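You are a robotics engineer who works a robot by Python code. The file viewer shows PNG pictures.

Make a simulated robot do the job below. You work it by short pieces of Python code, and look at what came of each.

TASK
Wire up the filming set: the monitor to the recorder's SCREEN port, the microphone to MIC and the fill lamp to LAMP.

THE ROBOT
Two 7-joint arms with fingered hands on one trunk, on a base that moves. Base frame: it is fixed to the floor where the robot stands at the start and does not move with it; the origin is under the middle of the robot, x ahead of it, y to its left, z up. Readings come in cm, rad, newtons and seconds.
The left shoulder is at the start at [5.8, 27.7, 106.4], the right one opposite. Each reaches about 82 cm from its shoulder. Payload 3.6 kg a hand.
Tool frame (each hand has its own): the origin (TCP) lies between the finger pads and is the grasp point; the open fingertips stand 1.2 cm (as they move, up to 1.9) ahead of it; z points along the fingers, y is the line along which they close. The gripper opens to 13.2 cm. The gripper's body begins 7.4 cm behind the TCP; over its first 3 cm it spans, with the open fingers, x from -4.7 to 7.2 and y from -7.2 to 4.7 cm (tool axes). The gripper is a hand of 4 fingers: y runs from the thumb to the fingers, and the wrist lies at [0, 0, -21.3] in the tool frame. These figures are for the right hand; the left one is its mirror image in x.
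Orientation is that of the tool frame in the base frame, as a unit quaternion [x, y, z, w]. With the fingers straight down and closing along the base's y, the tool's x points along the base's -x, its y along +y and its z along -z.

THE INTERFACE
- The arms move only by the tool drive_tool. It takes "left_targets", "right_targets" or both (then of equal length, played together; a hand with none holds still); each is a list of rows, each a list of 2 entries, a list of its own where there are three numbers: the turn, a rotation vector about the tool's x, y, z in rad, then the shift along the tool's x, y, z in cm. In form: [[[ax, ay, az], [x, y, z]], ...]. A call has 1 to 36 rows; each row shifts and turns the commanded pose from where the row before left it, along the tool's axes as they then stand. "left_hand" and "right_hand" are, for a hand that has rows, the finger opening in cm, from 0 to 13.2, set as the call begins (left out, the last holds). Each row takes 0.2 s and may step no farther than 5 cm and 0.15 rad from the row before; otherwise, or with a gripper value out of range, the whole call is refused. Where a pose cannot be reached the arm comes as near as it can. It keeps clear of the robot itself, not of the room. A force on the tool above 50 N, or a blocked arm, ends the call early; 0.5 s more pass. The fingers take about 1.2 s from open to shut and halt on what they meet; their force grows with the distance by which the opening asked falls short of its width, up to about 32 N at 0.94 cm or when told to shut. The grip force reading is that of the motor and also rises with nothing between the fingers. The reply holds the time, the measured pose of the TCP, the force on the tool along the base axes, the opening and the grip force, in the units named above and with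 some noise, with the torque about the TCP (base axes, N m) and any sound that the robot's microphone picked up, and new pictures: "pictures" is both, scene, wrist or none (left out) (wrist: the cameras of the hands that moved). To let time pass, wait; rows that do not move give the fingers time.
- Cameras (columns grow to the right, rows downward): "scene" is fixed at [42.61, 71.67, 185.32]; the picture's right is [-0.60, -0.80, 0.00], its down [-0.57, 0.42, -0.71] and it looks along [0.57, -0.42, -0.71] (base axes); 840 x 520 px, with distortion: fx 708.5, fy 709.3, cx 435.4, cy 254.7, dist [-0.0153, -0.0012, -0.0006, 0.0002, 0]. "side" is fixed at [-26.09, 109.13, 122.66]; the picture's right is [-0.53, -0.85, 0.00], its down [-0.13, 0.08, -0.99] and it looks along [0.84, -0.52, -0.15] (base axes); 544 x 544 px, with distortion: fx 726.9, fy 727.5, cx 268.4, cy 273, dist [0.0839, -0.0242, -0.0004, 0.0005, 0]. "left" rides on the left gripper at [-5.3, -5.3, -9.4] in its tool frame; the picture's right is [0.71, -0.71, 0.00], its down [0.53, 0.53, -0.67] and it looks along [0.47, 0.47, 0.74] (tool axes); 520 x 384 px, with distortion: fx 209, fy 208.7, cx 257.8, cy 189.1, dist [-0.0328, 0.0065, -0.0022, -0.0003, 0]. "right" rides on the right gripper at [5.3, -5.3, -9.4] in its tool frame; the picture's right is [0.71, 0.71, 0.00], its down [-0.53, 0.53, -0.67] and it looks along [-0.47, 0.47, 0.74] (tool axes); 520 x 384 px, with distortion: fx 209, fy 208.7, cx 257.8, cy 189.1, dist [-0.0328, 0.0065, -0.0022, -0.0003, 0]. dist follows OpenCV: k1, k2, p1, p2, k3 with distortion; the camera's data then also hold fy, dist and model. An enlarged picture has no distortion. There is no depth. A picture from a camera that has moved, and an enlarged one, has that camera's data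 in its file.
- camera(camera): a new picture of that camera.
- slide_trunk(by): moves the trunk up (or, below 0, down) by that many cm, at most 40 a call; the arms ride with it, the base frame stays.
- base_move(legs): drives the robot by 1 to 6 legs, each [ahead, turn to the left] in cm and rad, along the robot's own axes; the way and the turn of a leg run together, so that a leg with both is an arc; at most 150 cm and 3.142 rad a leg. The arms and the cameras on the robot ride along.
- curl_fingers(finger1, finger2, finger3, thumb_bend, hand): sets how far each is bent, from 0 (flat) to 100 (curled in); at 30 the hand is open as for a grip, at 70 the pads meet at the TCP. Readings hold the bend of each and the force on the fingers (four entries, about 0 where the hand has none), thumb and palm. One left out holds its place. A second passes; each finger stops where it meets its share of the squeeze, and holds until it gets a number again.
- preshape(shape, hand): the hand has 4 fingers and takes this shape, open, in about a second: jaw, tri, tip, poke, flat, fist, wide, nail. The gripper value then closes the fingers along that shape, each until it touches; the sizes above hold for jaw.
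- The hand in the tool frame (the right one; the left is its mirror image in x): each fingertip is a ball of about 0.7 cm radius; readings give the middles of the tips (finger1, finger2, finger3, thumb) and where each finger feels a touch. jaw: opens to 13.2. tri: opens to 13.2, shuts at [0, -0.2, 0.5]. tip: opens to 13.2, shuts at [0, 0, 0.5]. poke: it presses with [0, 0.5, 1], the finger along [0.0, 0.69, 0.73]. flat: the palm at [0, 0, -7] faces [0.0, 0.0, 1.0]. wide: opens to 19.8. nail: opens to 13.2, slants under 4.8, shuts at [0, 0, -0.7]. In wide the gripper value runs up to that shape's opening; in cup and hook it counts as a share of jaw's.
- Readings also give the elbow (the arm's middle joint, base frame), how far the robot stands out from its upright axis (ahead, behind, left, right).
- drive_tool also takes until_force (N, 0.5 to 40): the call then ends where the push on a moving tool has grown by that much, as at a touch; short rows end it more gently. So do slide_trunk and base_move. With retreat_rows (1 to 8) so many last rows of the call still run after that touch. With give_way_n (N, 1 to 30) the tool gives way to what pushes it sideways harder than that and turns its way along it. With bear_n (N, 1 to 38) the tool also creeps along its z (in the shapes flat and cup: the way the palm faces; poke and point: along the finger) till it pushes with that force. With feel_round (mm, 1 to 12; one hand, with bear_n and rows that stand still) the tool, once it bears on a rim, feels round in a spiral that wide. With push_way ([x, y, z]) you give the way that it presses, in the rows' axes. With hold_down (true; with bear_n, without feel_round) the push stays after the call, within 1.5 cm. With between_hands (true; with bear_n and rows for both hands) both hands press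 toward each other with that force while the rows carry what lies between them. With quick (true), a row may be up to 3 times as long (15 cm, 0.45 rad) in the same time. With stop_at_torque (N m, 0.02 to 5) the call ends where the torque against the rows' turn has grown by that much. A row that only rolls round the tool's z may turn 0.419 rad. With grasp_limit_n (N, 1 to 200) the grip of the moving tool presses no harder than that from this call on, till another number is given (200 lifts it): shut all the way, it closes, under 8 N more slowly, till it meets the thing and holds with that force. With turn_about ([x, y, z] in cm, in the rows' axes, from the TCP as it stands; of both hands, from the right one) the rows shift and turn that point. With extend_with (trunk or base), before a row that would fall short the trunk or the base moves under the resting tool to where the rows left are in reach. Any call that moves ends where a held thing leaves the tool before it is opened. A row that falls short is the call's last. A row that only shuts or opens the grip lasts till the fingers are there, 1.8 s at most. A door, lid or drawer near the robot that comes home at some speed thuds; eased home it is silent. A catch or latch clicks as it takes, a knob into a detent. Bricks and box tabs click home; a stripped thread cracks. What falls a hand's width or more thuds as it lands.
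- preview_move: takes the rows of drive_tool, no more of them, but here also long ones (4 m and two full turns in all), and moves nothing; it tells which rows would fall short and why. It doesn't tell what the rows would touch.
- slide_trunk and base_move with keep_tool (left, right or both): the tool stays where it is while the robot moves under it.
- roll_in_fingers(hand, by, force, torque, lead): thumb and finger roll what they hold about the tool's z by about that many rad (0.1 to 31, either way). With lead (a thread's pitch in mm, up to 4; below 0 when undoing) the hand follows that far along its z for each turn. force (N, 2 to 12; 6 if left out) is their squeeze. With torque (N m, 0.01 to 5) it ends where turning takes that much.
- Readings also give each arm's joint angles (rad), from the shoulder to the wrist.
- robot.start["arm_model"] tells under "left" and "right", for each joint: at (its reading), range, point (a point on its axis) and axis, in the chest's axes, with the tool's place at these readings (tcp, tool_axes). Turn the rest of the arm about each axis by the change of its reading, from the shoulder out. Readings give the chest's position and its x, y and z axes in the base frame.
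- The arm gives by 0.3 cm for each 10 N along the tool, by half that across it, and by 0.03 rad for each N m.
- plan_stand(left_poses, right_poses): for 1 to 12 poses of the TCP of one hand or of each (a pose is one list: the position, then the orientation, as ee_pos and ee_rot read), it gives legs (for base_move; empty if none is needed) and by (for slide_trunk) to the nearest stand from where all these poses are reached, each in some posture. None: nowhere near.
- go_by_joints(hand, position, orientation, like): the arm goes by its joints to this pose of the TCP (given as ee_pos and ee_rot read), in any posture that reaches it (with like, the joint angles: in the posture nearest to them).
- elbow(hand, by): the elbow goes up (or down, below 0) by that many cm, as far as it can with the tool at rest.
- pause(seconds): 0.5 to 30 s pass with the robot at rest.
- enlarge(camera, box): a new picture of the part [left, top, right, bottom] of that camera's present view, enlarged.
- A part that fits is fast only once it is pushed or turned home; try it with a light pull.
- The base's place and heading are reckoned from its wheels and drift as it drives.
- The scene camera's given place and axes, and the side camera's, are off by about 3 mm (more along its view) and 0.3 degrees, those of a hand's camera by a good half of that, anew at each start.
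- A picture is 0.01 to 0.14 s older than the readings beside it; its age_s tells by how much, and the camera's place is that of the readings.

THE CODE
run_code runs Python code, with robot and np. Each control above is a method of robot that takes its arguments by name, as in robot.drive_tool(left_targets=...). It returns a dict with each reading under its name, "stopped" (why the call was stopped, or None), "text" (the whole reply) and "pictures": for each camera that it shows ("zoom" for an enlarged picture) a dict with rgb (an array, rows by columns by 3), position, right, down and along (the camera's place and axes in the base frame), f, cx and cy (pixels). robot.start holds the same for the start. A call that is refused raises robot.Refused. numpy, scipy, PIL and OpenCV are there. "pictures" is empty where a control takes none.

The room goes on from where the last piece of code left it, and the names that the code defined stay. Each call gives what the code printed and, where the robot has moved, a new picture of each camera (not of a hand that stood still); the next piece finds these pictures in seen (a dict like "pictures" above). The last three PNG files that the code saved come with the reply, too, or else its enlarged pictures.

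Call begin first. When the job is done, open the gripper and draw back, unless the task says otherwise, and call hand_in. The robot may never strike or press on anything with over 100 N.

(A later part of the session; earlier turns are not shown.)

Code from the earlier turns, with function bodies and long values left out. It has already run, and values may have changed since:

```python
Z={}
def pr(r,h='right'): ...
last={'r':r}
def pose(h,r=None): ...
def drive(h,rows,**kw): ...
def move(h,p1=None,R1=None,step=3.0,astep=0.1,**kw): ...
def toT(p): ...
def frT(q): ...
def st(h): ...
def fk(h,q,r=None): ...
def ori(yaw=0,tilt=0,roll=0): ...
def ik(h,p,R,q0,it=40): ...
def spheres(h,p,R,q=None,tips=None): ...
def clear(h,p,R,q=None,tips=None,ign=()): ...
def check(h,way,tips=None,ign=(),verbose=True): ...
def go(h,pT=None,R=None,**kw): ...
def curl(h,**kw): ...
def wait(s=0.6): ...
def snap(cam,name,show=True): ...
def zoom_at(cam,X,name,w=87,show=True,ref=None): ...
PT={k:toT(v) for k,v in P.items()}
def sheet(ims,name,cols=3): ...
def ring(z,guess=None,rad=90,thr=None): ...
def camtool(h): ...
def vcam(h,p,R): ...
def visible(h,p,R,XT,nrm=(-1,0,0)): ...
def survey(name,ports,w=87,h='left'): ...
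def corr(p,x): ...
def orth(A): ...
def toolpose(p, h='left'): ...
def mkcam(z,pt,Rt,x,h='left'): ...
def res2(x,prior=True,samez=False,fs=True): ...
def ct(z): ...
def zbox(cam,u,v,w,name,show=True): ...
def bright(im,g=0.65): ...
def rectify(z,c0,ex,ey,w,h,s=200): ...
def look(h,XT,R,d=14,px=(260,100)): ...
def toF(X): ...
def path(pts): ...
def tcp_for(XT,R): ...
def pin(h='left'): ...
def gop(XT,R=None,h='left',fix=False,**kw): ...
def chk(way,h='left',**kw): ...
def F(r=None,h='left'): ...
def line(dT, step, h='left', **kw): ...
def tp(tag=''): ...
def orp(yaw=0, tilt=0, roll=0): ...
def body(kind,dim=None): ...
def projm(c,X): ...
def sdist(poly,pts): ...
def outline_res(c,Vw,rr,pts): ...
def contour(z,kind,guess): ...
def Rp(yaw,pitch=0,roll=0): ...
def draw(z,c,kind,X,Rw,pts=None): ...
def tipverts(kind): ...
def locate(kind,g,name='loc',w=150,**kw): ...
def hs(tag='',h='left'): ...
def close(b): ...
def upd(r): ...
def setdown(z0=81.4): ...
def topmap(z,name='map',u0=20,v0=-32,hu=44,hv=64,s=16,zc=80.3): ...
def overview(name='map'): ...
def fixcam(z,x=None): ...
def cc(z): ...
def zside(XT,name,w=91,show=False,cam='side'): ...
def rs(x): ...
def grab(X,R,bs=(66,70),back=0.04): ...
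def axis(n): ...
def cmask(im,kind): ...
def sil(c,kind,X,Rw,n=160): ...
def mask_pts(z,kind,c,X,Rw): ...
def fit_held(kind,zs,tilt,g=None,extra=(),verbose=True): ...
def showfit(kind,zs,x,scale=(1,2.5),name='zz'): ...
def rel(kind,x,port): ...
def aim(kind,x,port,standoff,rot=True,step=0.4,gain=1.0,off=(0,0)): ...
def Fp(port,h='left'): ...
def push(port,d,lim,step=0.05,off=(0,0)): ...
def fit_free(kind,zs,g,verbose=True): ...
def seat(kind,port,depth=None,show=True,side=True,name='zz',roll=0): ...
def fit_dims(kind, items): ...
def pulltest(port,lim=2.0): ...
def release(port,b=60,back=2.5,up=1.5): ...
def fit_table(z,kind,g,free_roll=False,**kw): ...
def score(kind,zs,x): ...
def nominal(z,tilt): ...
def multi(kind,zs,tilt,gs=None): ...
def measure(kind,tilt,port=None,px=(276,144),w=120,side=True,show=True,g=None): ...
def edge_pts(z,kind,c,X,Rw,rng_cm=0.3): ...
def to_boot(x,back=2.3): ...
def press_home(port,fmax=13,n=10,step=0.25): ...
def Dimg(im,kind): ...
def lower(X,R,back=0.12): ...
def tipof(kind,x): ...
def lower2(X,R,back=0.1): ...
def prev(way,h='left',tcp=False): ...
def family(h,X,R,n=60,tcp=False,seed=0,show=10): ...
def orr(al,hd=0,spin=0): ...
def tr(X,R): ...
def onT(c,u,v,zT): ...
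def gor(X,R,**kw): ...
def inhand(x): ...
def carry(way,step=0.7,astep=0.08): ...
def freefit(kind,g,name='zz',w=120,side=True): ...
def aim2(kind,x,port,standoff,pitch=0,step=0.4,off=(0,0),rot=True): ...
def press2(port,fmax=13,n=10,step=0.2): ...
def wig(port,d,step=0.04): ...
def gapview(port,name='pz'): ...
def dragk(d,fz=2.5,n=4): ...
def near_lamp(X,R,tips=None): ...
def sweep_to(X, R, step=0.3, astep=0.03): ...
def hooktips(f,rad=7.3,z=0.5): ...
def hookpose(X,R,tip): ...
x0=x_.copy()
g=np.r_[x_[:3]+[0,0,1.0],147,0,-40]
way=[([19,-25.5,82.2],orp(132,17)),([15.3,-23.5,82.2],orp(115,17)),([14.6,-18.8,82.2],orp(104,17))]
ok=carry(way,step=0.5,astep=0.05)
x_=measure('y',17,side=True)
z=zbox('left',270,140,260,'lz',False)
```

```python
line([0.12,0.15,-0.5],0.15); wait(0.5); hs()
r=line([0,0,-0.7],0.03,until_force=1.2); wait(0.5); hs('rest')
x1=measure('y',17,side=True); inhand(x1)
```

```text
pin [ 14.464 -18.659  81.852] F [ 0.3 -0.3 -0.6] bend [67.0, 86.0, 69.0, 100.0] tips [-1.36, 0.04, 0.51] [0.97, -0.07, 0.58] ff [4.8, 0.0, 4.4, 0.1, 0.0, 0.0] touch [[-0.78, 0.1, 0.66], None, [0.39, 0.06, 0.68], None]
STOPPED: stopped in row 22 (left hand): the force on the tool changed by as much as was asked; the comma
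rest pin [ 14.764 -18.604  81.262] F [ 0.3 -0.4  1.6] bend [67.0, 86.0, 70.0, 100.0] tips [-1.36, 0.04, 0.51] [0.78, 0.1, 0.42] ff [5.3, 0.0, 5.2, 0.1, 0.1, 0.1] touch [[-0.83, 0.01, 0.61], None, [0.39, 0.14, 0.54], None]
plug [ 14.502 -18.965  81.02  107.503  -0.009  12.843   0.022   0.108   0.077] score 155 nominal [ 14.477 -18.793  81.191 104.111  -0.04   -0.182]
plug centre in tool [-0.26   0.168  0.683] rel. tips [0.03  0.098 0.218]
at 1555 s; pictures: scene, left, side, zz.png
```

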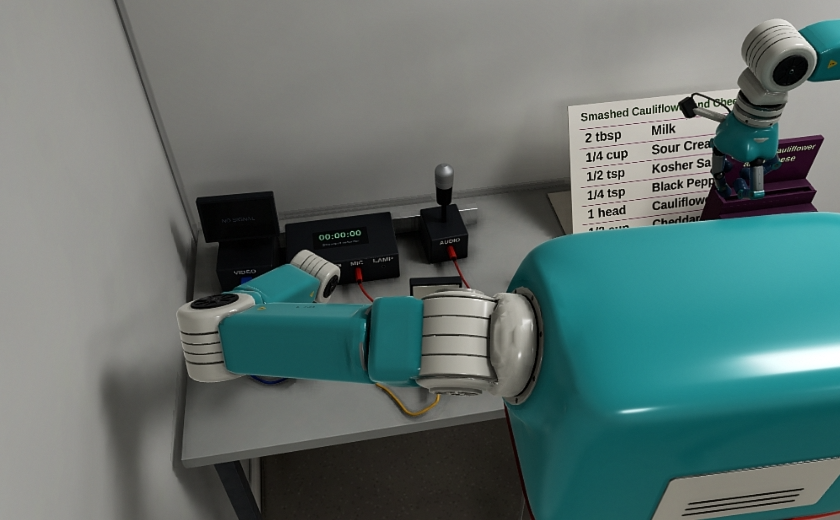

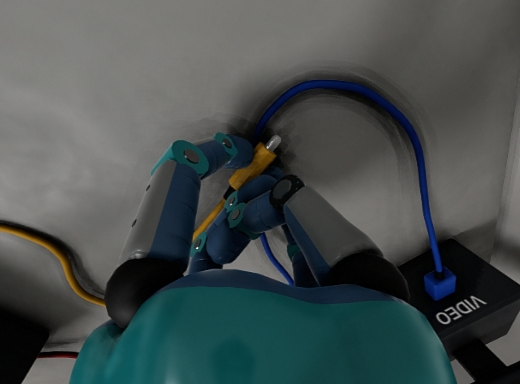

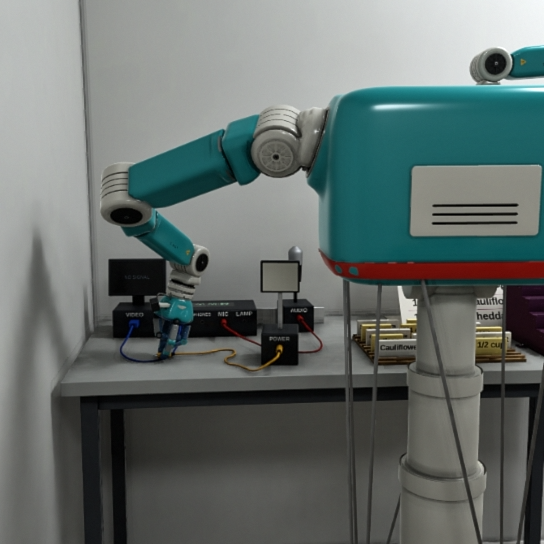

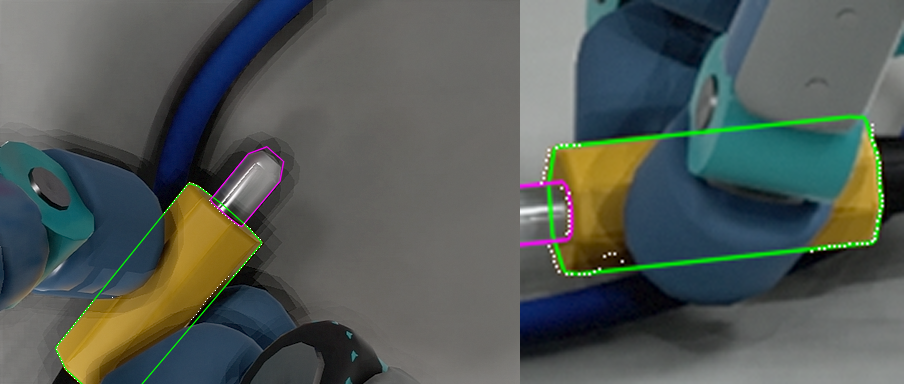

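```python
close(67); wait(0.5); hs()
close(66); wait(0.5); hs()
for k in range(5):
    line([0,0,-0.05],0.05); wait(0.5); hs(k)
    if F()[2]>3: break
x2=measure('y',17,side=True,g=x1); inhand(x2)
```

```text
67 pin [ 14.754 -18.587  81.222] F [-0.2 -0.   0.7] bend [66.0, 86.0, 67.0, 100.0] tips [-1.36, 0.04, 0.51] [1.17, -0.08, 0.46] ff [0.7, 0.0, 0.9, 0.0, 0.1, 0.0] touch [[-0.68, 0.02, 0.57], None, [0.62, 0.12, 0.6], None]
 pin [ 14.754 -18.587  81.222] F [ 0.2 -0.1  0.1] bend [67.0, 86.0, 68.0, 100.0] tips [-1.1, 0.04, 0.48] [1.25, 0.02, 0.34] ff [1.5, 0.0, 1.4, 0.1, 0.0, 0.0] touch [[-0.66, 0.0, 0.44], None, [0.69, -0.04, 0.37], None]
66 pin [ 14.754 -18.587  81.222] F [-0.2  0.1  0.1] bend [65.0, 86.0, 66.0, 100.0] tips [-1.44, 0.02, 0.62] [1.28, 0.0, 0.55] ff [0.1, 0.0, 0.0, 0.0, 0.0, 0.0] touch None
 pin [ 14.754 -18.587  81.222] F [ 0.1 -0.2 -0. ] bend [66.0, 86.0, 66.0, 100.0] tips [-1.44, 0.02, 0.62] [1.28, 0.0, 0.55] ff [0.0, 0.0, 0.0, 0.1, 0.0, 0.1] touch None
0 pin [ 14.662 -18.736  81.142] F [0.1 0.1 0.3] bend [66.0, 86.0, 66.0, 100.0] tips [-1.44, 0.02, 0.62] [1.28, 0.0, 0.55] ff [0.0, 0.0, 0.0, 0.1, 0.0, 0.0] touch None
1 pin [ 14.653 -18.696  81.082] F [ 0.2  0.2 -0.2] bend [66.0, 86.0, 66.0, 100.0] tips [-1.44, 0.02, 0.62] [1.28, 0.0, 0.55] ff [0.0, 0.0, 0.0, 0.1, 0.0, 0.1] touch None
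2 pin [ 14.649 -18.687  81.082] F [ 0.1 -0.4 -0. ] bend [66.0, 86.0, 66.0, 100.0] tips [-1.44, 0.02, 0.62] [1.28, 0.0, 0.55] ff [0.0, 0.0, 0.0, 0.0, 0.0, 0.0] touch None
3 pin [ 14.622 -18.746  80.982] F [-0.4 -0.3 -0.2] bend [66.0, 86.0, 66.0, 100.0] tips [-1.44, 0.02, 0.62] [1.28, 0.0, 0.55] ff [0.0, 0.0, 0.0, 0.0, 0.0, 0.0] touch None
4 pin [ 14.646 -18.598  80.912] F [-0.1 -0.  -0. ] bend [66.0, 86.0, 66.0, 100.0] tips [-1.44, 0.02, 0.62] [1.28, 0.0, 0.55] ff [0.1, 0.0, 0.0, 0.1, 0.0, 0.0] touch None
plug [ 14.633 -18.871  81.085 110.447   3.48   -7.608  -0.008   0.061  -0.021] score 208 nominal [ 14.598 -18.683  80.699 104.129  -0.08   -0.096]
plug centre in tool [-0.084  0.028  0.347] rel. tips [-0.004  0.018 -0.238]
at 1564 s; pictures: scene, left, side, zz.png
```

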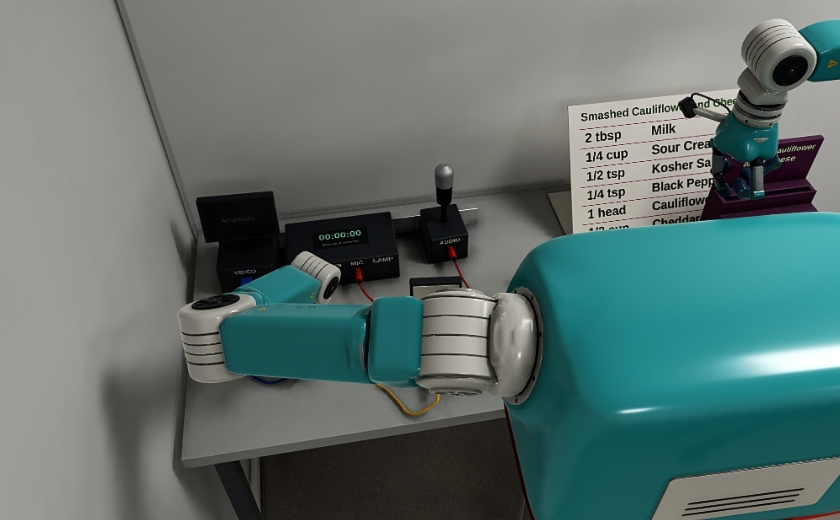

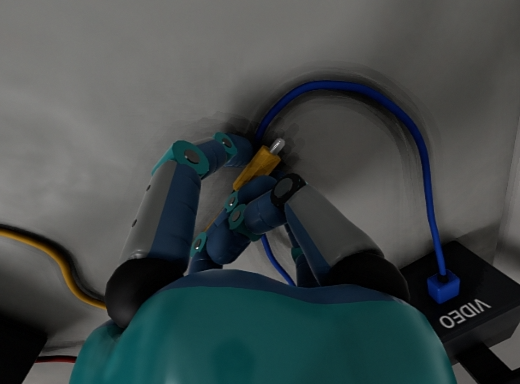

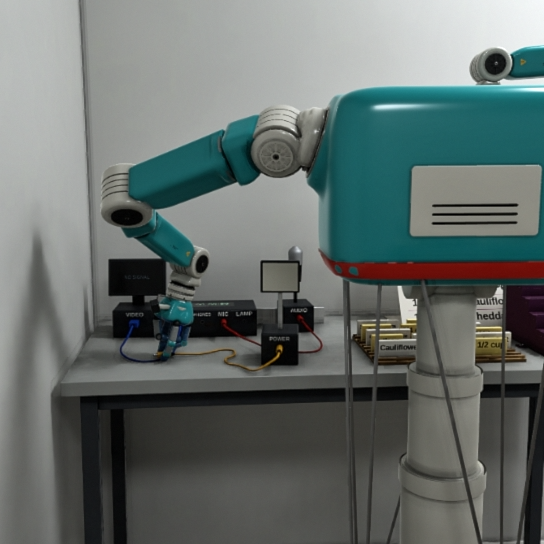

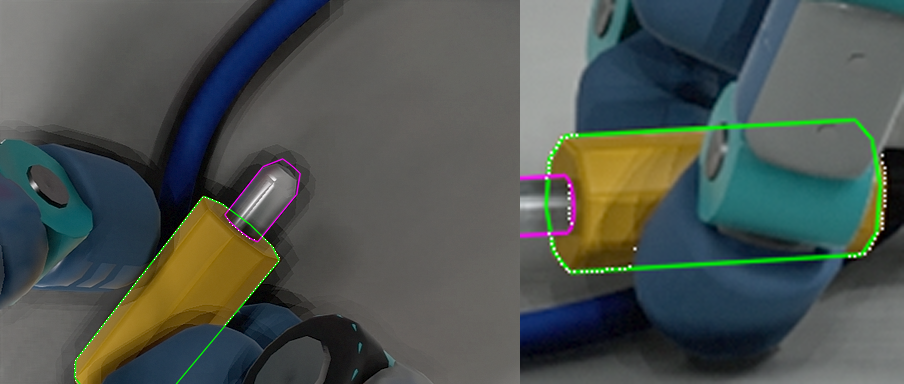

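```python
line([0,0,0.1],0.05); wait(0.5)
gop(pin(),orp(109,17),step=0.3,astep=0.03); wait(0.5); hs()
x3=freefit('y',x2[:6],w=120)
to_boot(x3,0.1); hs()
x3=freefit('y',x3[:6],w=120)
```

```text
pin [ 14.68  -18.621  81.022] F [-0.3 -0.1 -0.2] bend [66.0, 86.0, 66.0, 100.0] tips [-1.44, 0.02, 0.62] [1.28, 0.0, 0.55] ff [0.1, 0.0, 0.0, 0.0, 0.0, 0.0] touch None
plug [ 14.652 -18.829  81.114 110.13    2.349 -10.641   0.005   0.032   0.016] [104, 43]
plug [ 14.651 -18.829  81.115 110.098   2.279 -10.748   0.005   0.033   0.016] [104, 43]
pin rel plug [ 0.025 -0.103 -0.114]
shift [-0.071 -0.163  0.088]
 pin [ 14.534 -18.753  81.002] F [0.2 0.5 0. ] bend [66.0, 86.0, 66.0, 100.0] tips [-1.44, 0.02, 0.62] [1.28, 0.0, 0.55] ff [0.0, 0.0, 0.1, 0.1, 0.0, 0.0] touch None
plug [ 14.492 -18.825  81.116 111.16    2.227 -12.281   0.      0.002   0.009] [113, 41]
plug [ 14.489 -18.825  81.116 111.16    2.228 -12.322   0.003   0.002   0.009] [113, 41]
pin rel plug [-0.121 -0.048 -0.053]
at 1568 s; pictures: scene, left, side, zz.png
```

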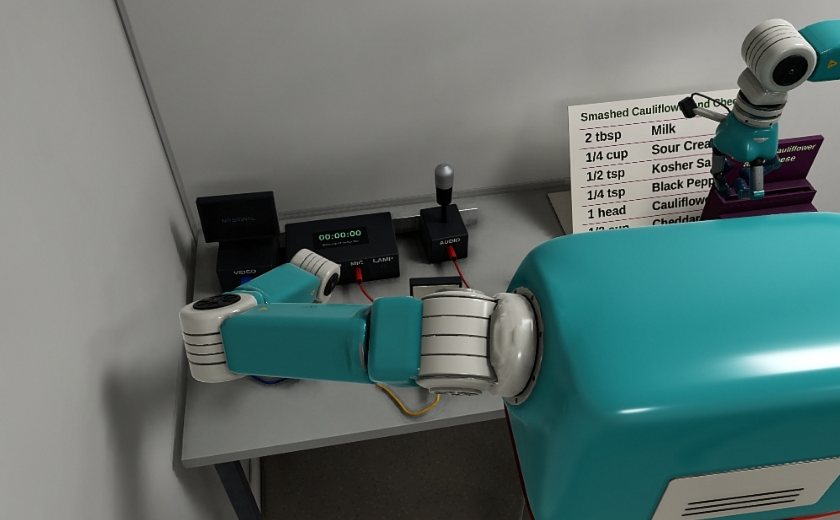

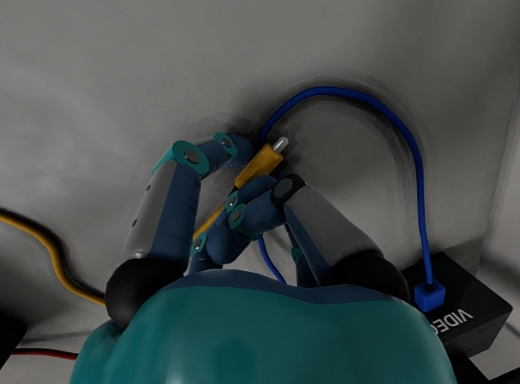

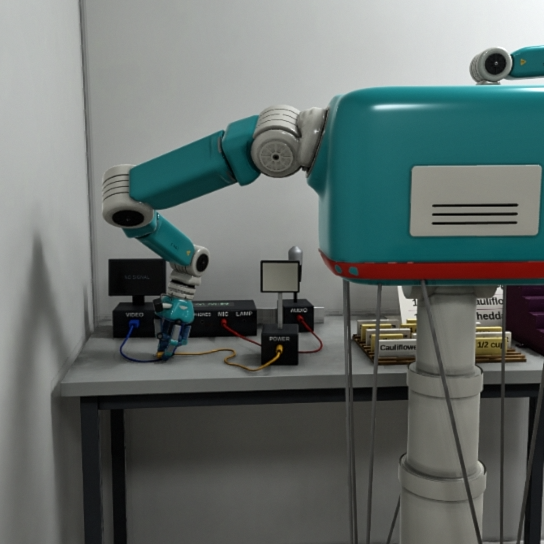

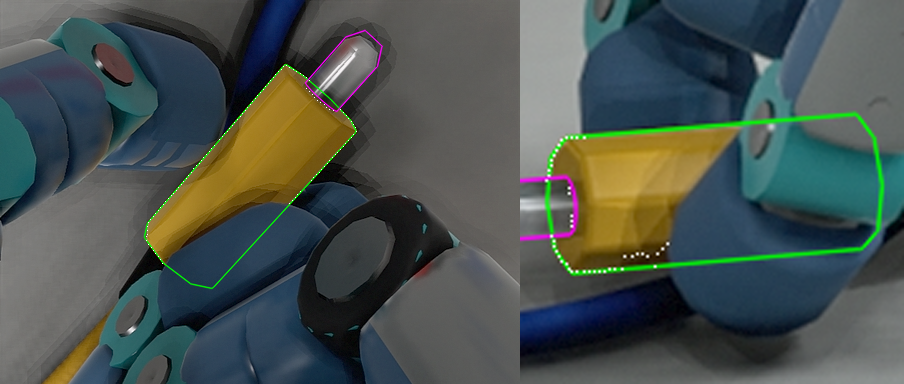

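```python
for b in (67,68,71): close(b)
wait(1.0); hs()
r=line([0,0,2.0],0.2,until_force=3); wait(1.0); hs('up')
x4=measure('y',17,side=True,g=np.r_[x3[:2],x3[2]+2.0,x3[3:6]]); inhand(x4)
```

```text
67 pin [ 14.539 -18.762  80.992] F [ 0.3  0.  -0.1] bend [67.0, 86.0, 67.0, 100.0] tips [-1.2, -0.03, 0.48] [1.19, 0.04, 0.49] ff [1.4, 0.0, 1.4, 0.1, 0.0, 0.0] touch [[-0.64, -0.01, 0.52], None, [0.66, -0.03, 0.5], None]
68 pin [ 14.534 -18.753  80.992] F [-0.   0.   0.2] bend [66.0, 86.0, 69.0, 100.0] tips [-1.19, -0.11, 0.68] [0.92, 0.01, 0.44] ff [4.6, 0.0, 4.6, 0.0, 0.1, 0.0] touch [[-0.66, -0.05, 0.63], None, [0.6, 0.01, 0.42], None]
71 pin [ 14.654 -18.894  81.072] F [0.2 0.2 0.7] bend [66.0, 86.0, 66.0, 100.0] tips [-1.05, 0.02, 0.74] [1.02, 0.01, 0.88] ff [6.0, 0.0, 7.0, 0.0, 0.1, 0.1] touch [[-0.75, 0.01, 0.62], None, [0.54, 0.08, 0.86], None]
 pin [ 14.645 -18.899  81.062] F [0.6 0.6 2.2] bend [66.0, 86.0, 66.0, 100.0] tips [-1.05, 0.02, 0.74] [1.02, 0.01, 0.88] ff [5.7, 0.1, 8.1, 0.1, 0.0, 0.1] touch [[-0.67, -0.01, 0.74], None, [0.72, 0.02, 0.97], None]
up pin [ 14.655 -18.747  83.152] F [ 0.   0.1 -0.1] bend [66.0, 86.0, 66.0, 100.0] tips [-1.18, -0.06, 0.71] [1.01, 0.01, 0.84] ff [6.1, 0.1, 6.1, 0.1, 0.1, 0.0] touch [[-0.69, 0.0, 0.7], None, [0.5, 0.01, 0.83], None]
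plug [ 14.517 -18.755  82.838 112.069   2.624   2.531  -0.001   0.011  -0.005] score 164 nominal [ 14.552 -18.745  82.771 108.507  -0.022   0.017]
plug centre in tool [-0.119 -0.055  0.869] rel. tips [-0.034 -0.03   0.094]
at 1575 s; pictures: scene, left, side, zz.png
```

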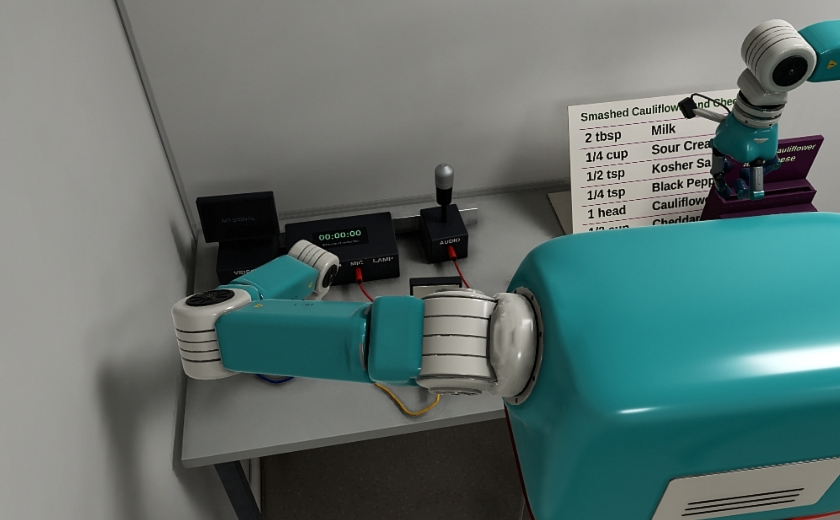

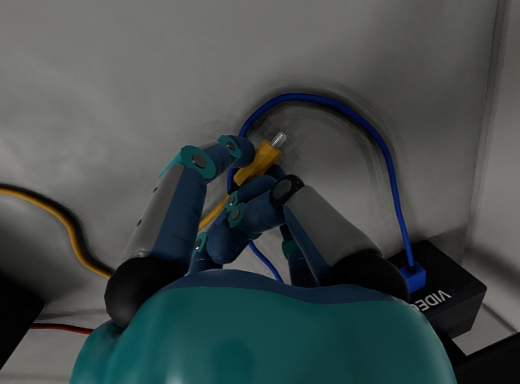

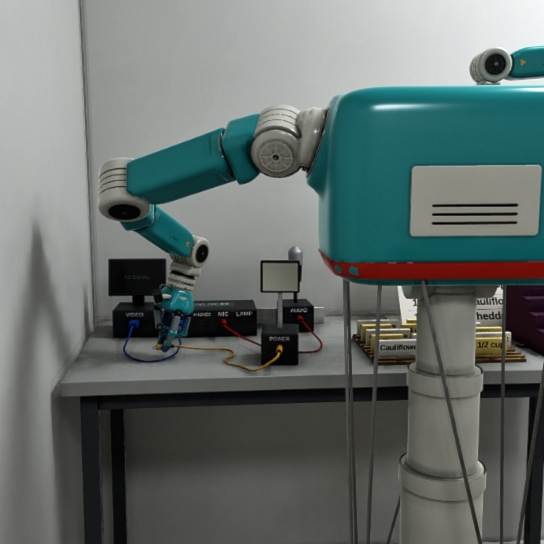

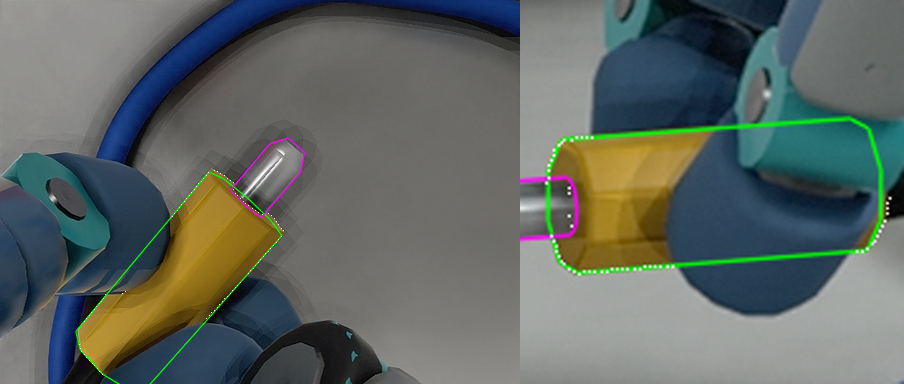

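```python
zside(np.array([15,-19,82]),'zs',w=90,show=True)
A=PT['lamp']-axis('lamp')*4.7
way=[([17,-24,85],orp(80,17)),([21,-29,87],orp(40,17)),([25,-34,87.3],orp(10,17)),([28,-37.8,87],orp(0,17)),(A+[0,0,0.3],orp(0,17)),(PT['lamp']-axis('lamp')*1.9+[0,0,0.3],orp(0,17))]
chk(way)
prev(way)
```

```text
[ 16.975 -24.144  85.478] clear (2.6, 'tip2', 'table') ikerr 0.0 elbow [ -4.799 -14.304 118.283] q [ 0.631  1.238 -1.098  1.781 -2.169  1.334  2.24 ]
[ 20.888 -29.094  87.478] clear (3.0, 'wrist', 'lamph') ikerr 0.0 elbow [ -3.156 -14.913 119.492] q [ 0.734  1.234 -1.17   1.847 -2.219  1.201  1.677]
[ 24.856 -34.025  87.778] clear (2.6, 'tip0', 'rcord') ikerr 0.0 elbow [ -0.606 -16.72  119.367] q [ 0.831  1.161 -1.228  1.765 -2.16   1.065  1.164]
[ 27.854 -37.8    87.478] clear (2.3, 'tip0', 'rcord') ikerr 0.0 elbow [  2.006 -19.328 118.401] q [ 0.899  1.05  -1.251  1.647 -2.114  1.042  0.97 ]
[ 28.874 -37.789  84.753] clear (1.7, 'mid0', 'rcord') ikerr 0.0 elbow [  2.53  -20.571 116.802] q [ 0.881  0.986 -1.267  1.537 -2.127  0.992  0.934]
[ 31.674 -37.802  84.753] clear (0.7, 'kn3', 'rec') ikerr 0.0 elbow [  3.874 -22.25  116.54 ] q [ 0.918  0.926 -1.264  1.399 -2.07   0.979  0.843]
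6 rows: every row is in reach
left fingertips at the last pose, as now bent (base frame): [[125.3, 21.2, 84.0], [124.5, 20.3, 86.9], [124.3, 19.3, 83.9], [121.5, 21.8, 87.6]]
at 1575 s; pictures: scene, side, zs.png
```

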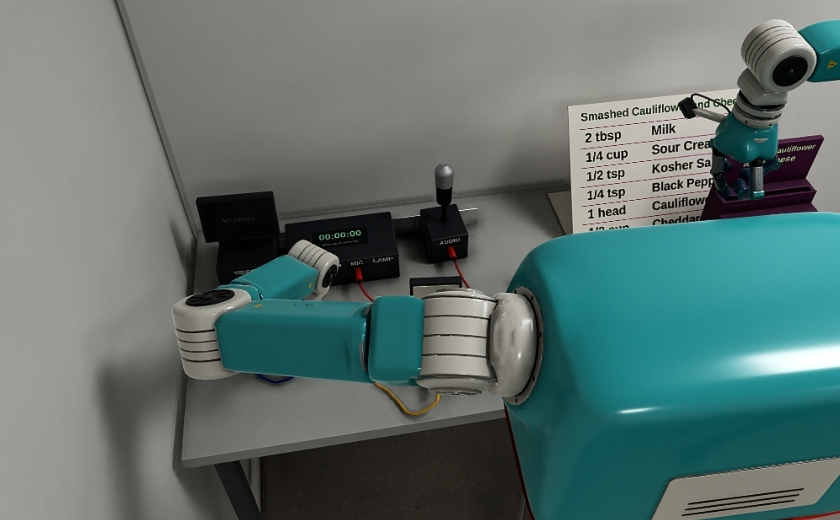

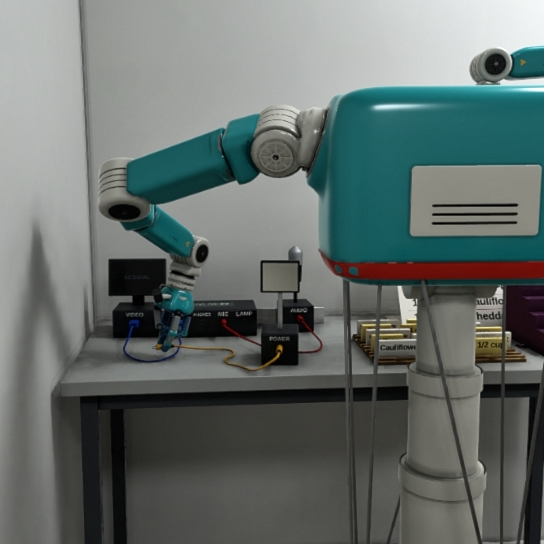

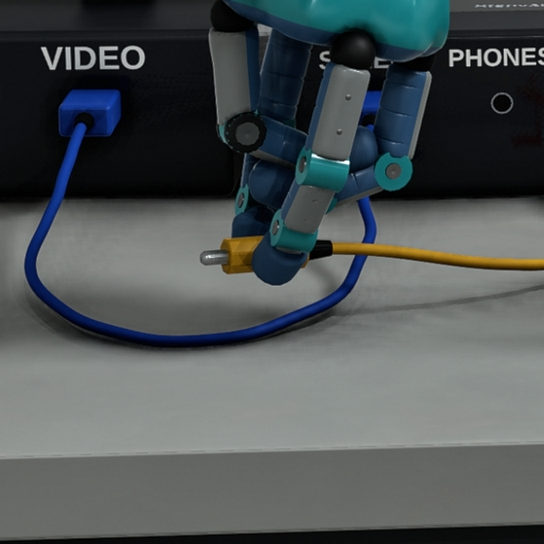

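```python
ok=carry(way[:2],step=0.6,astep=0.06); wait(0.5); print(ok); st('left')
zside(np.array([17,-33,83]),'zs',w=150,show=True)
```

```text
c pin [ 16.897 -24.038  84.942] F [ 0.1  0.2 -0.6] bend [66.0, 86.0, 66.0, 100.0] tips [-1.18, -0.06, 0.71] [1.02, 0.0, 0.86] ff [6.0, 0.1, 6.1, 0.0, 0.0, 0.0] touch [[-0.73, 0.0, 0.69], None, [0.51, -0.03, 0.81], None]
c pin [ 21.101 -28.945  86.922] F [0.7 0.5 0.7] bend [66.0, 86.0, 66.0, 100.0] tips [-1.18, -0.06, 0.71] [1.09, -0.04, 0.89] ff [6.1, 0.1, 6.0, 0.1, 0.1, 0.1] touch [[-0.73, 0.07, 0.71], None, [0.44, 0.03, 0.81], None]
True
left T [ 20.986 -29.031  87.36 ] elbow [ -3.067 -15.16  119.66 ] F [ 0.096 -0.401 -0.2  ] q [ 0.731  1.236 -1.169  1.85  -2.218  1.203  1.672]
at 1582 s; pictures: scene, left, side, zs.png
```

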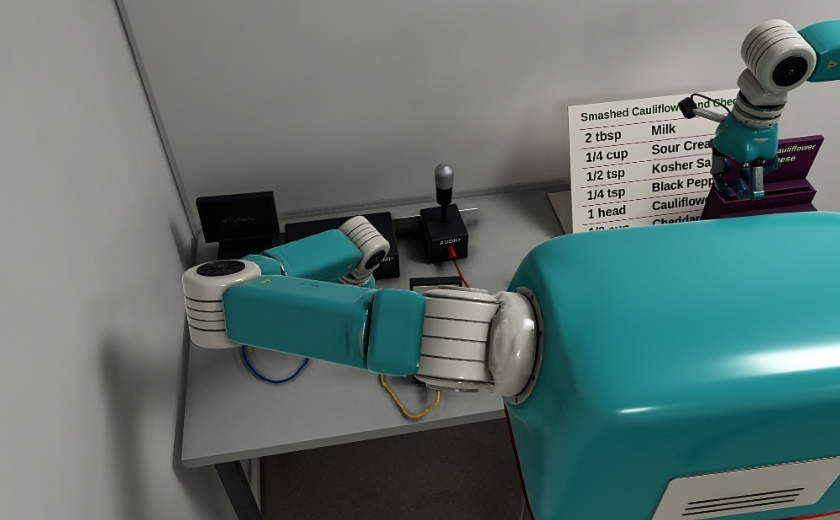

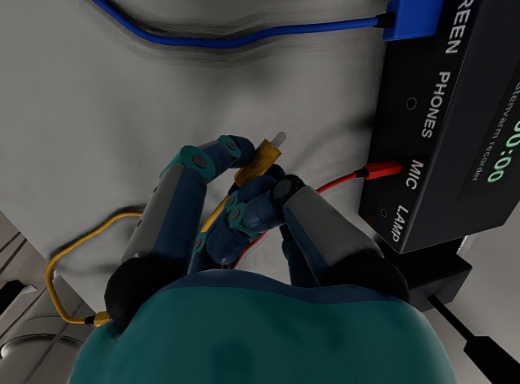

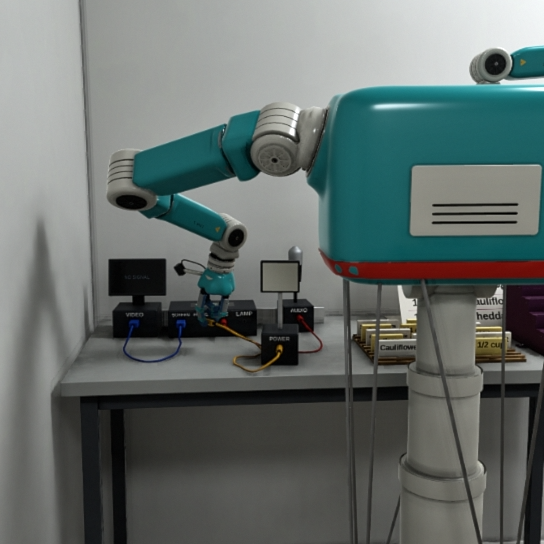

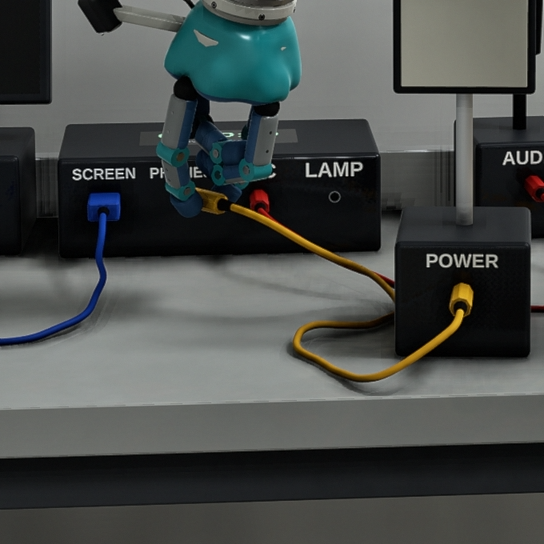

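```python
ok=carry(way[2:5],step=0.5,astep=0.05); wait(0.5); print(ok); st('left')
x_=measure('y',17,'lamp'); inhand(x_)
zside(np.array([22,-36,83]),'zs',w=130,show=True)
```

```text
c pin [ 24.819 -34.077  87.582] F [0.4 0.  0. ] bend [66.0, 86.0, 66.0, 100.0] tips [-1.18, -0.06, 0.71] [1.09, -0.04, 0.89] ff [6.1, 0.1, 6.0, 0.0, 0.0, 0.0] touch [[-0.66, 0.04, 0.7], None, [0.46, -0.06, 0.8], None]
c pin [ 28.055 -37.827  86.951] F [0.8 0.3 0.3] bend [66.0, 86.0, 66.0, 100.0] tips [-1.18, -0.06, 0.71] [1.09, -0.04, 0.89] ff [6.1, 0.0, 6.0, 0.0, 0.1, 0.1] touch [[-0.71, -0.06, 0.76], None, [0.53, 0.03, 0.79], None]
c pin [ 29.128 -37.847  84.183] F [-0.4 -0.   0.2] bend [66.0, 86.0, 66.0, 100.0] tips [-1.18, -0.06, 0.71] [0.84, -0.01, 0.81] ff [6.2, 0.1, 5.8, 0.0, 0.0, 0.0] touch [[-0.79, 0.03, 0.78], None, [0.55, -0.03, 0.82], None]
True
left T [ 28.943 -37.819  84.67 ] elbow [  2.046 -20.39  116.65 ] F [0.844 0.327 0.4  ] q [ 0.86   0.988 -1.241  1.546 -2.14   0.998  0.922]
plug [ 29.267 -37.675  83.949  -1.212  -7.709  -0.524   0.008   0.021   0.02 ] score 263 nominal [ 29.207 -37.654  83.895  -0.367   0.234  -0.03 ]
tip rel. port (along,left,up) [-2.026  0.075 -0.355] yaw,pitch,roll rel [-0.962 -7.709 -0.524]
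plug centre in tool [-0.17  -0.122  0.859] rel. tips [-0.    -0.087  0.099]
at 1592 s; pictures: scene, left, side, zz.png, zs.png
```

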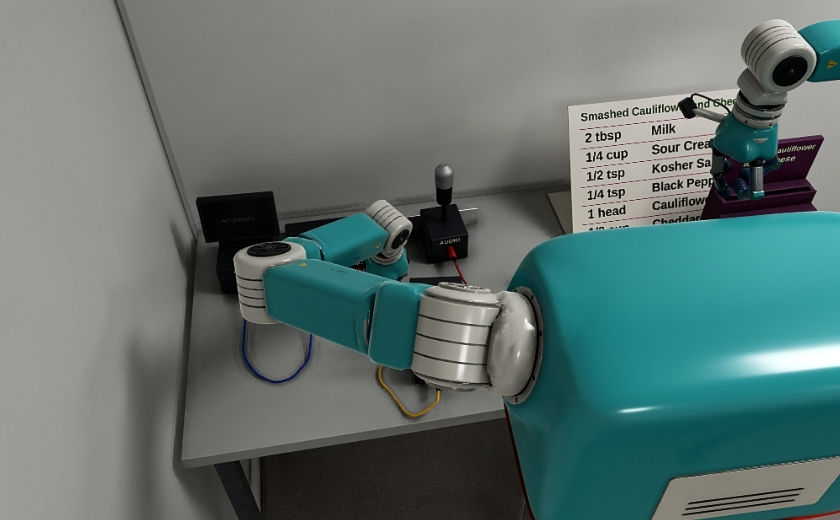

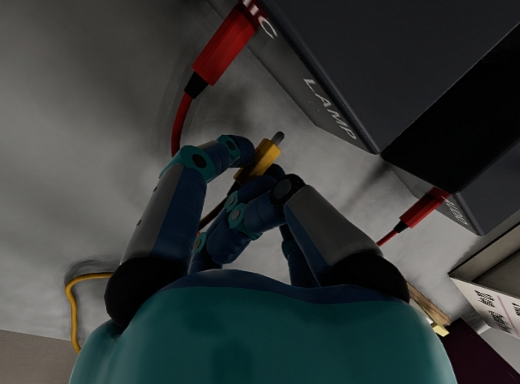

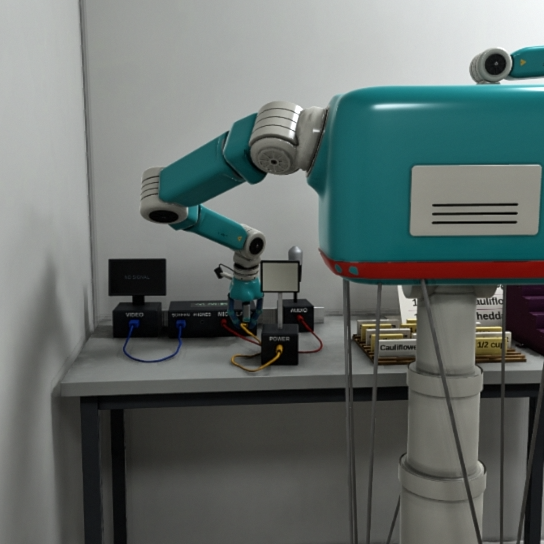

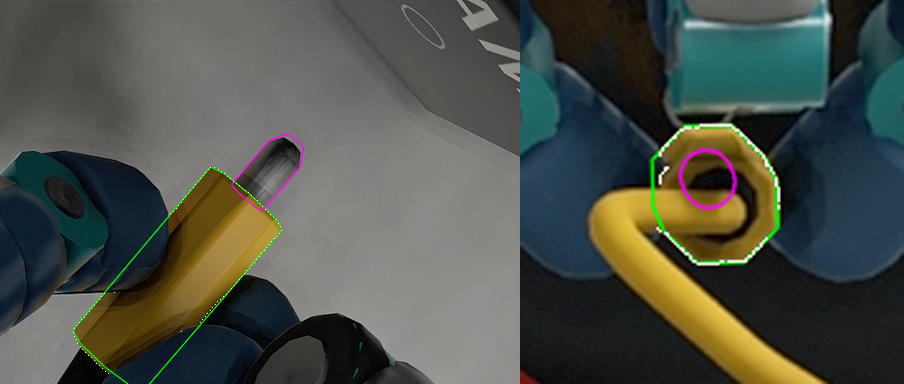

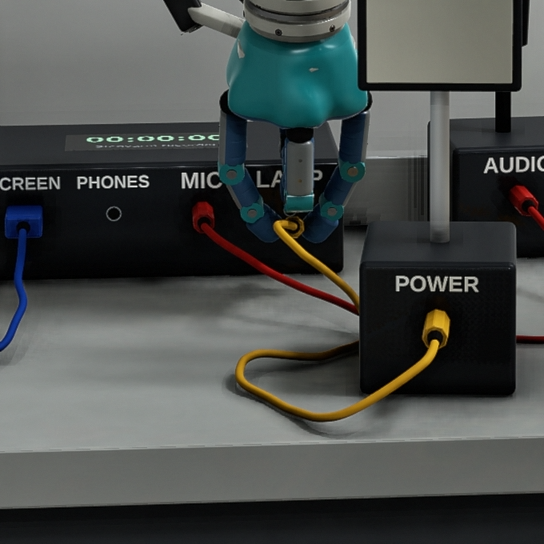

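```python
g=aim2('y',x_,'lamp',0.5,pitch=0); hs(); st('left')
x_=measure('y',24.5,'lamp',g=g); inhand(x_)
print(clear('left',*pose('left'),np.array(last['r']['left_joint angles']))[:4])
```

```text
pin [ 30.62  -37.89   84.145] F [-0.1  0.2 -0.2] bend [66.0, 86.0, 66.0, 100.0] tips [-1.18, -0.06, 0.71] [0.84, -0.01, 0.81] ff [6.1, 0.0, 6.0, 0.0, 0.1, 0.0] touch [[-0.75, 0.04, 0.71], None, [0.53, -0.03, 0.75], None]
left T [ 30.412 -37.889  84.6  ] elbow [  1.865 -20.281 115.83 ] F [1.245 0.423 0.2  ] q [ 0.833  0.988 -1.244  1.571 -2.314  0.922  1.047]
plug [ 30.814 -37.843  83.874  -0.874 -11.229  -1.572   0.019   0.044   0.055] score 224 nominal [ 30.739 -37.787  83.895   0.463   0.063  -0.276]
tip rel. port (along,left,up) [-0.502 -0.072 -0.579] yaw,pitch,roll rel [ -0.624 -11.229  -1.572]
plug centre in tool [-0.158 -0.135  0.919] rel. tips [ 0.012 -0.1    0.159]
[(1.6, 'mid0', 'rcord'), (1.6, 'mid0', 'rplug2'), (1.7, 'kn3', 'rec'), (2.1, 'kn0', 'rplug2')]
at 1597 s; pictures: scene, left, side, zz.png
```

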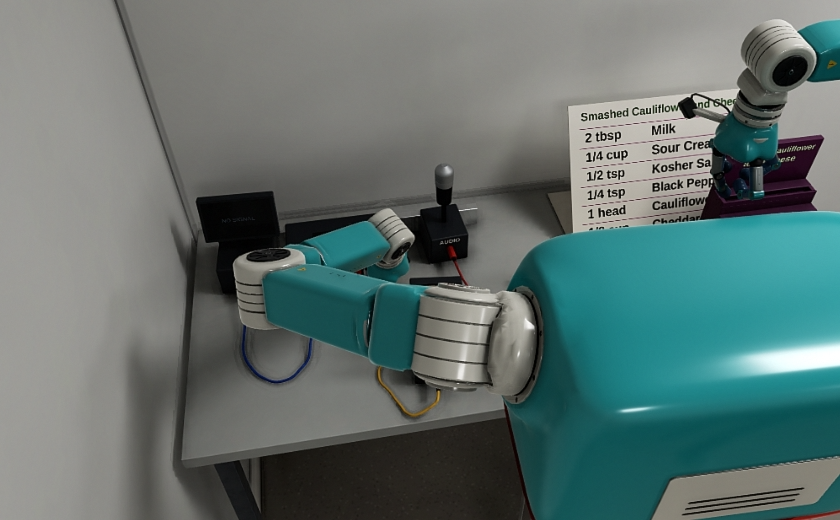

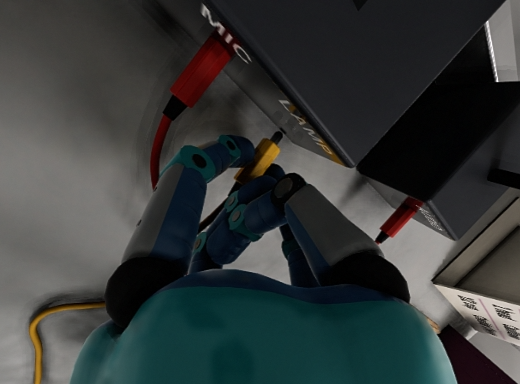

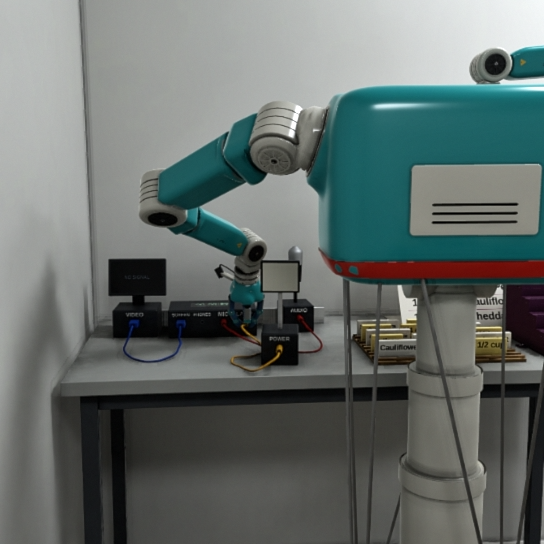

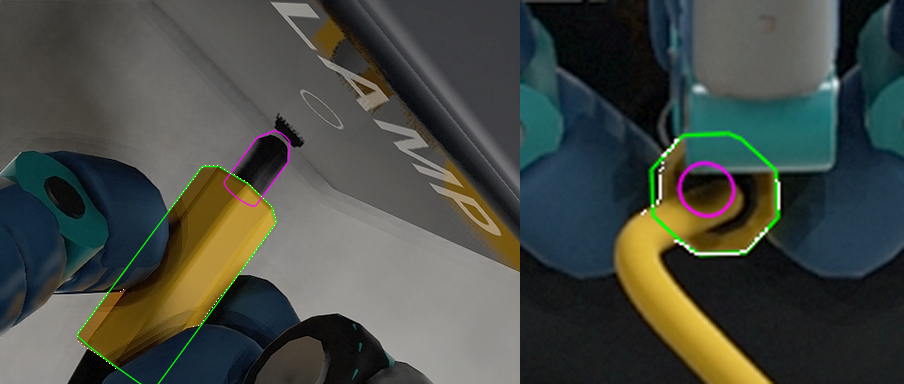

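```python
p_=pin()
gop(p_+[-0.1,0.07,0.55],orp(0.5,19),step=0.3,astep=0.03); wait(0.6); hs()
g=x_[:6].copy(); g[:3]+=[-0.1,0.07,0.55]; g[4]=-13
x_=measure('y',19,'lamp',g=g); inhand(x_)
sheet([bright(Z['hw']['rgb'],0.55),bright(Z['hs']['rgb'],0.6)],'raw')
```

```text
pin [ 30.439 -37.821  84.797] F [0.1 0.3 0.2] bend [66.0, 86.0, 66.0, 100.0] tips [-1.18, -0.06, 0.71] [0.84, -0.01, 0.81] ff [6.1, 0.0, 6.0, 0.0, 0.0, 0.0] touch [[-0.87, -0.05, 0.76], None, [0.41, 0.01, 0.85], None]
plug [ 30.62  -37.715  84.429  -0.484 -16.819  -1.426   0.006   0.024   0.01 ] score 240 nominal [ 30.527 -37.706  84.352   0.684   0.065   0.23 ]
tip rel. port (along,left,up) [-0.756  0.072 -0.255] yaw,pitch,roll rel [ -0.234 -16.819  -1.426]
plug centre in tool [-0.184 -0.156  0.86 ] rel. tips [-0.014 -0.121  0.1  ]
at 1599 s; pictures: scene, left, side, zz.png, raw.png
```

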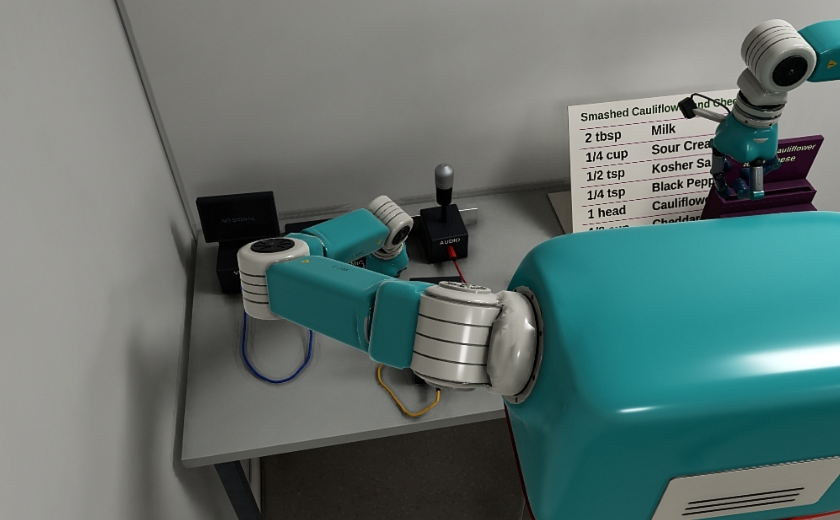

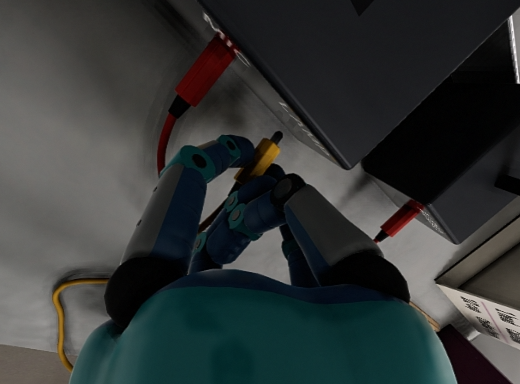

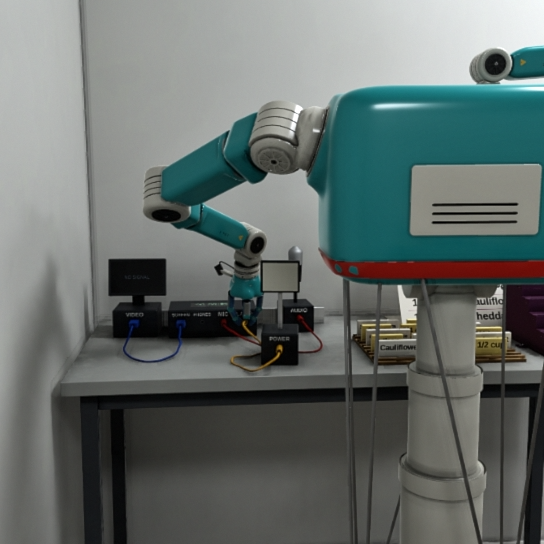

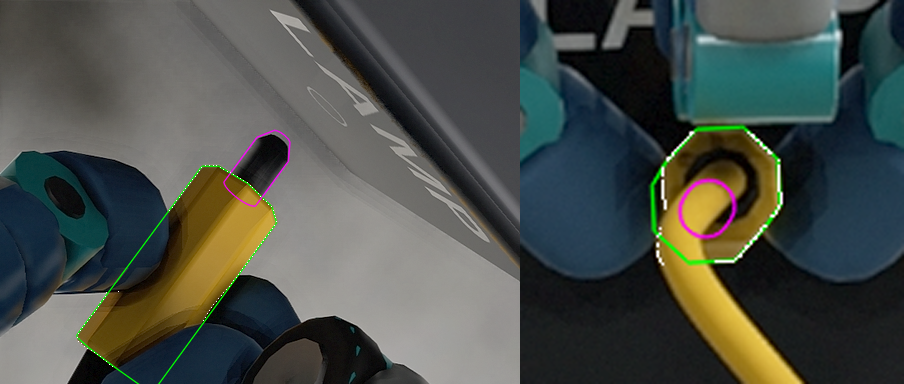

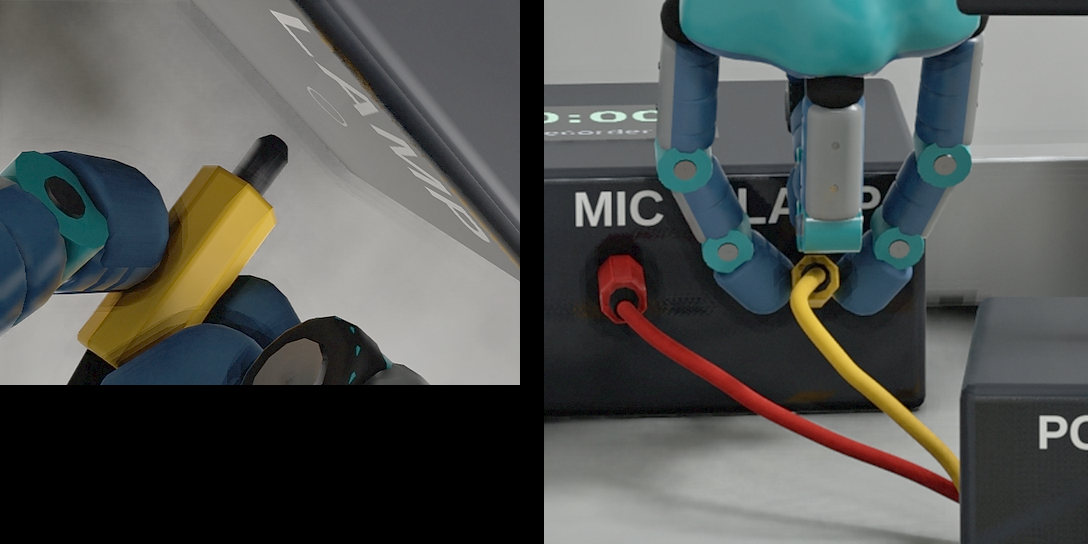

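```python
g=aim2('y',x_,'lamp',0.3,pitch=-11.5); hs()
x_=measure('y',24.3,'lamp',g=g); inhand(x_)
sheet([bright(Z['hw']['rgb'],0.55),bright(Z['hs']['rgb'],0.6)],'raw')
```

```text
pin [ 30.895 -37.876  84.754] F [-0.2  0.2  0. ] bend [66.0, 86.0, 66.0, 100.0] tips [-1.18, -0.06, 0.71] [0.84, -0.01, 0.81] ff [6.0, 0.1, 5.9, 0.1, 0.1, 0.0] touch [[-0.83, -0.06, 0.68], None, [0.5, 0.06, 0.77], None]
plug [ 31.106 -37.816  84.448  -1.314 -12.986  -1.31    0.009   0.058   0.025] score 215 nominal [ 31.019 -37.751  84.438   0.93    0.008  -0.014]
tip rel. port (along,left,up) [-0.227 -0.062 -0.077] yaw,pitch,roll rel [ -1.064 -12.986  -1.31 ]
plug centre in tool [-0.161 -0.136  0.918] rel. tips [ 0.009 -0.101  0.158]
at 1600 s; pictures: scene, left, side, zz.png, raw.png
```

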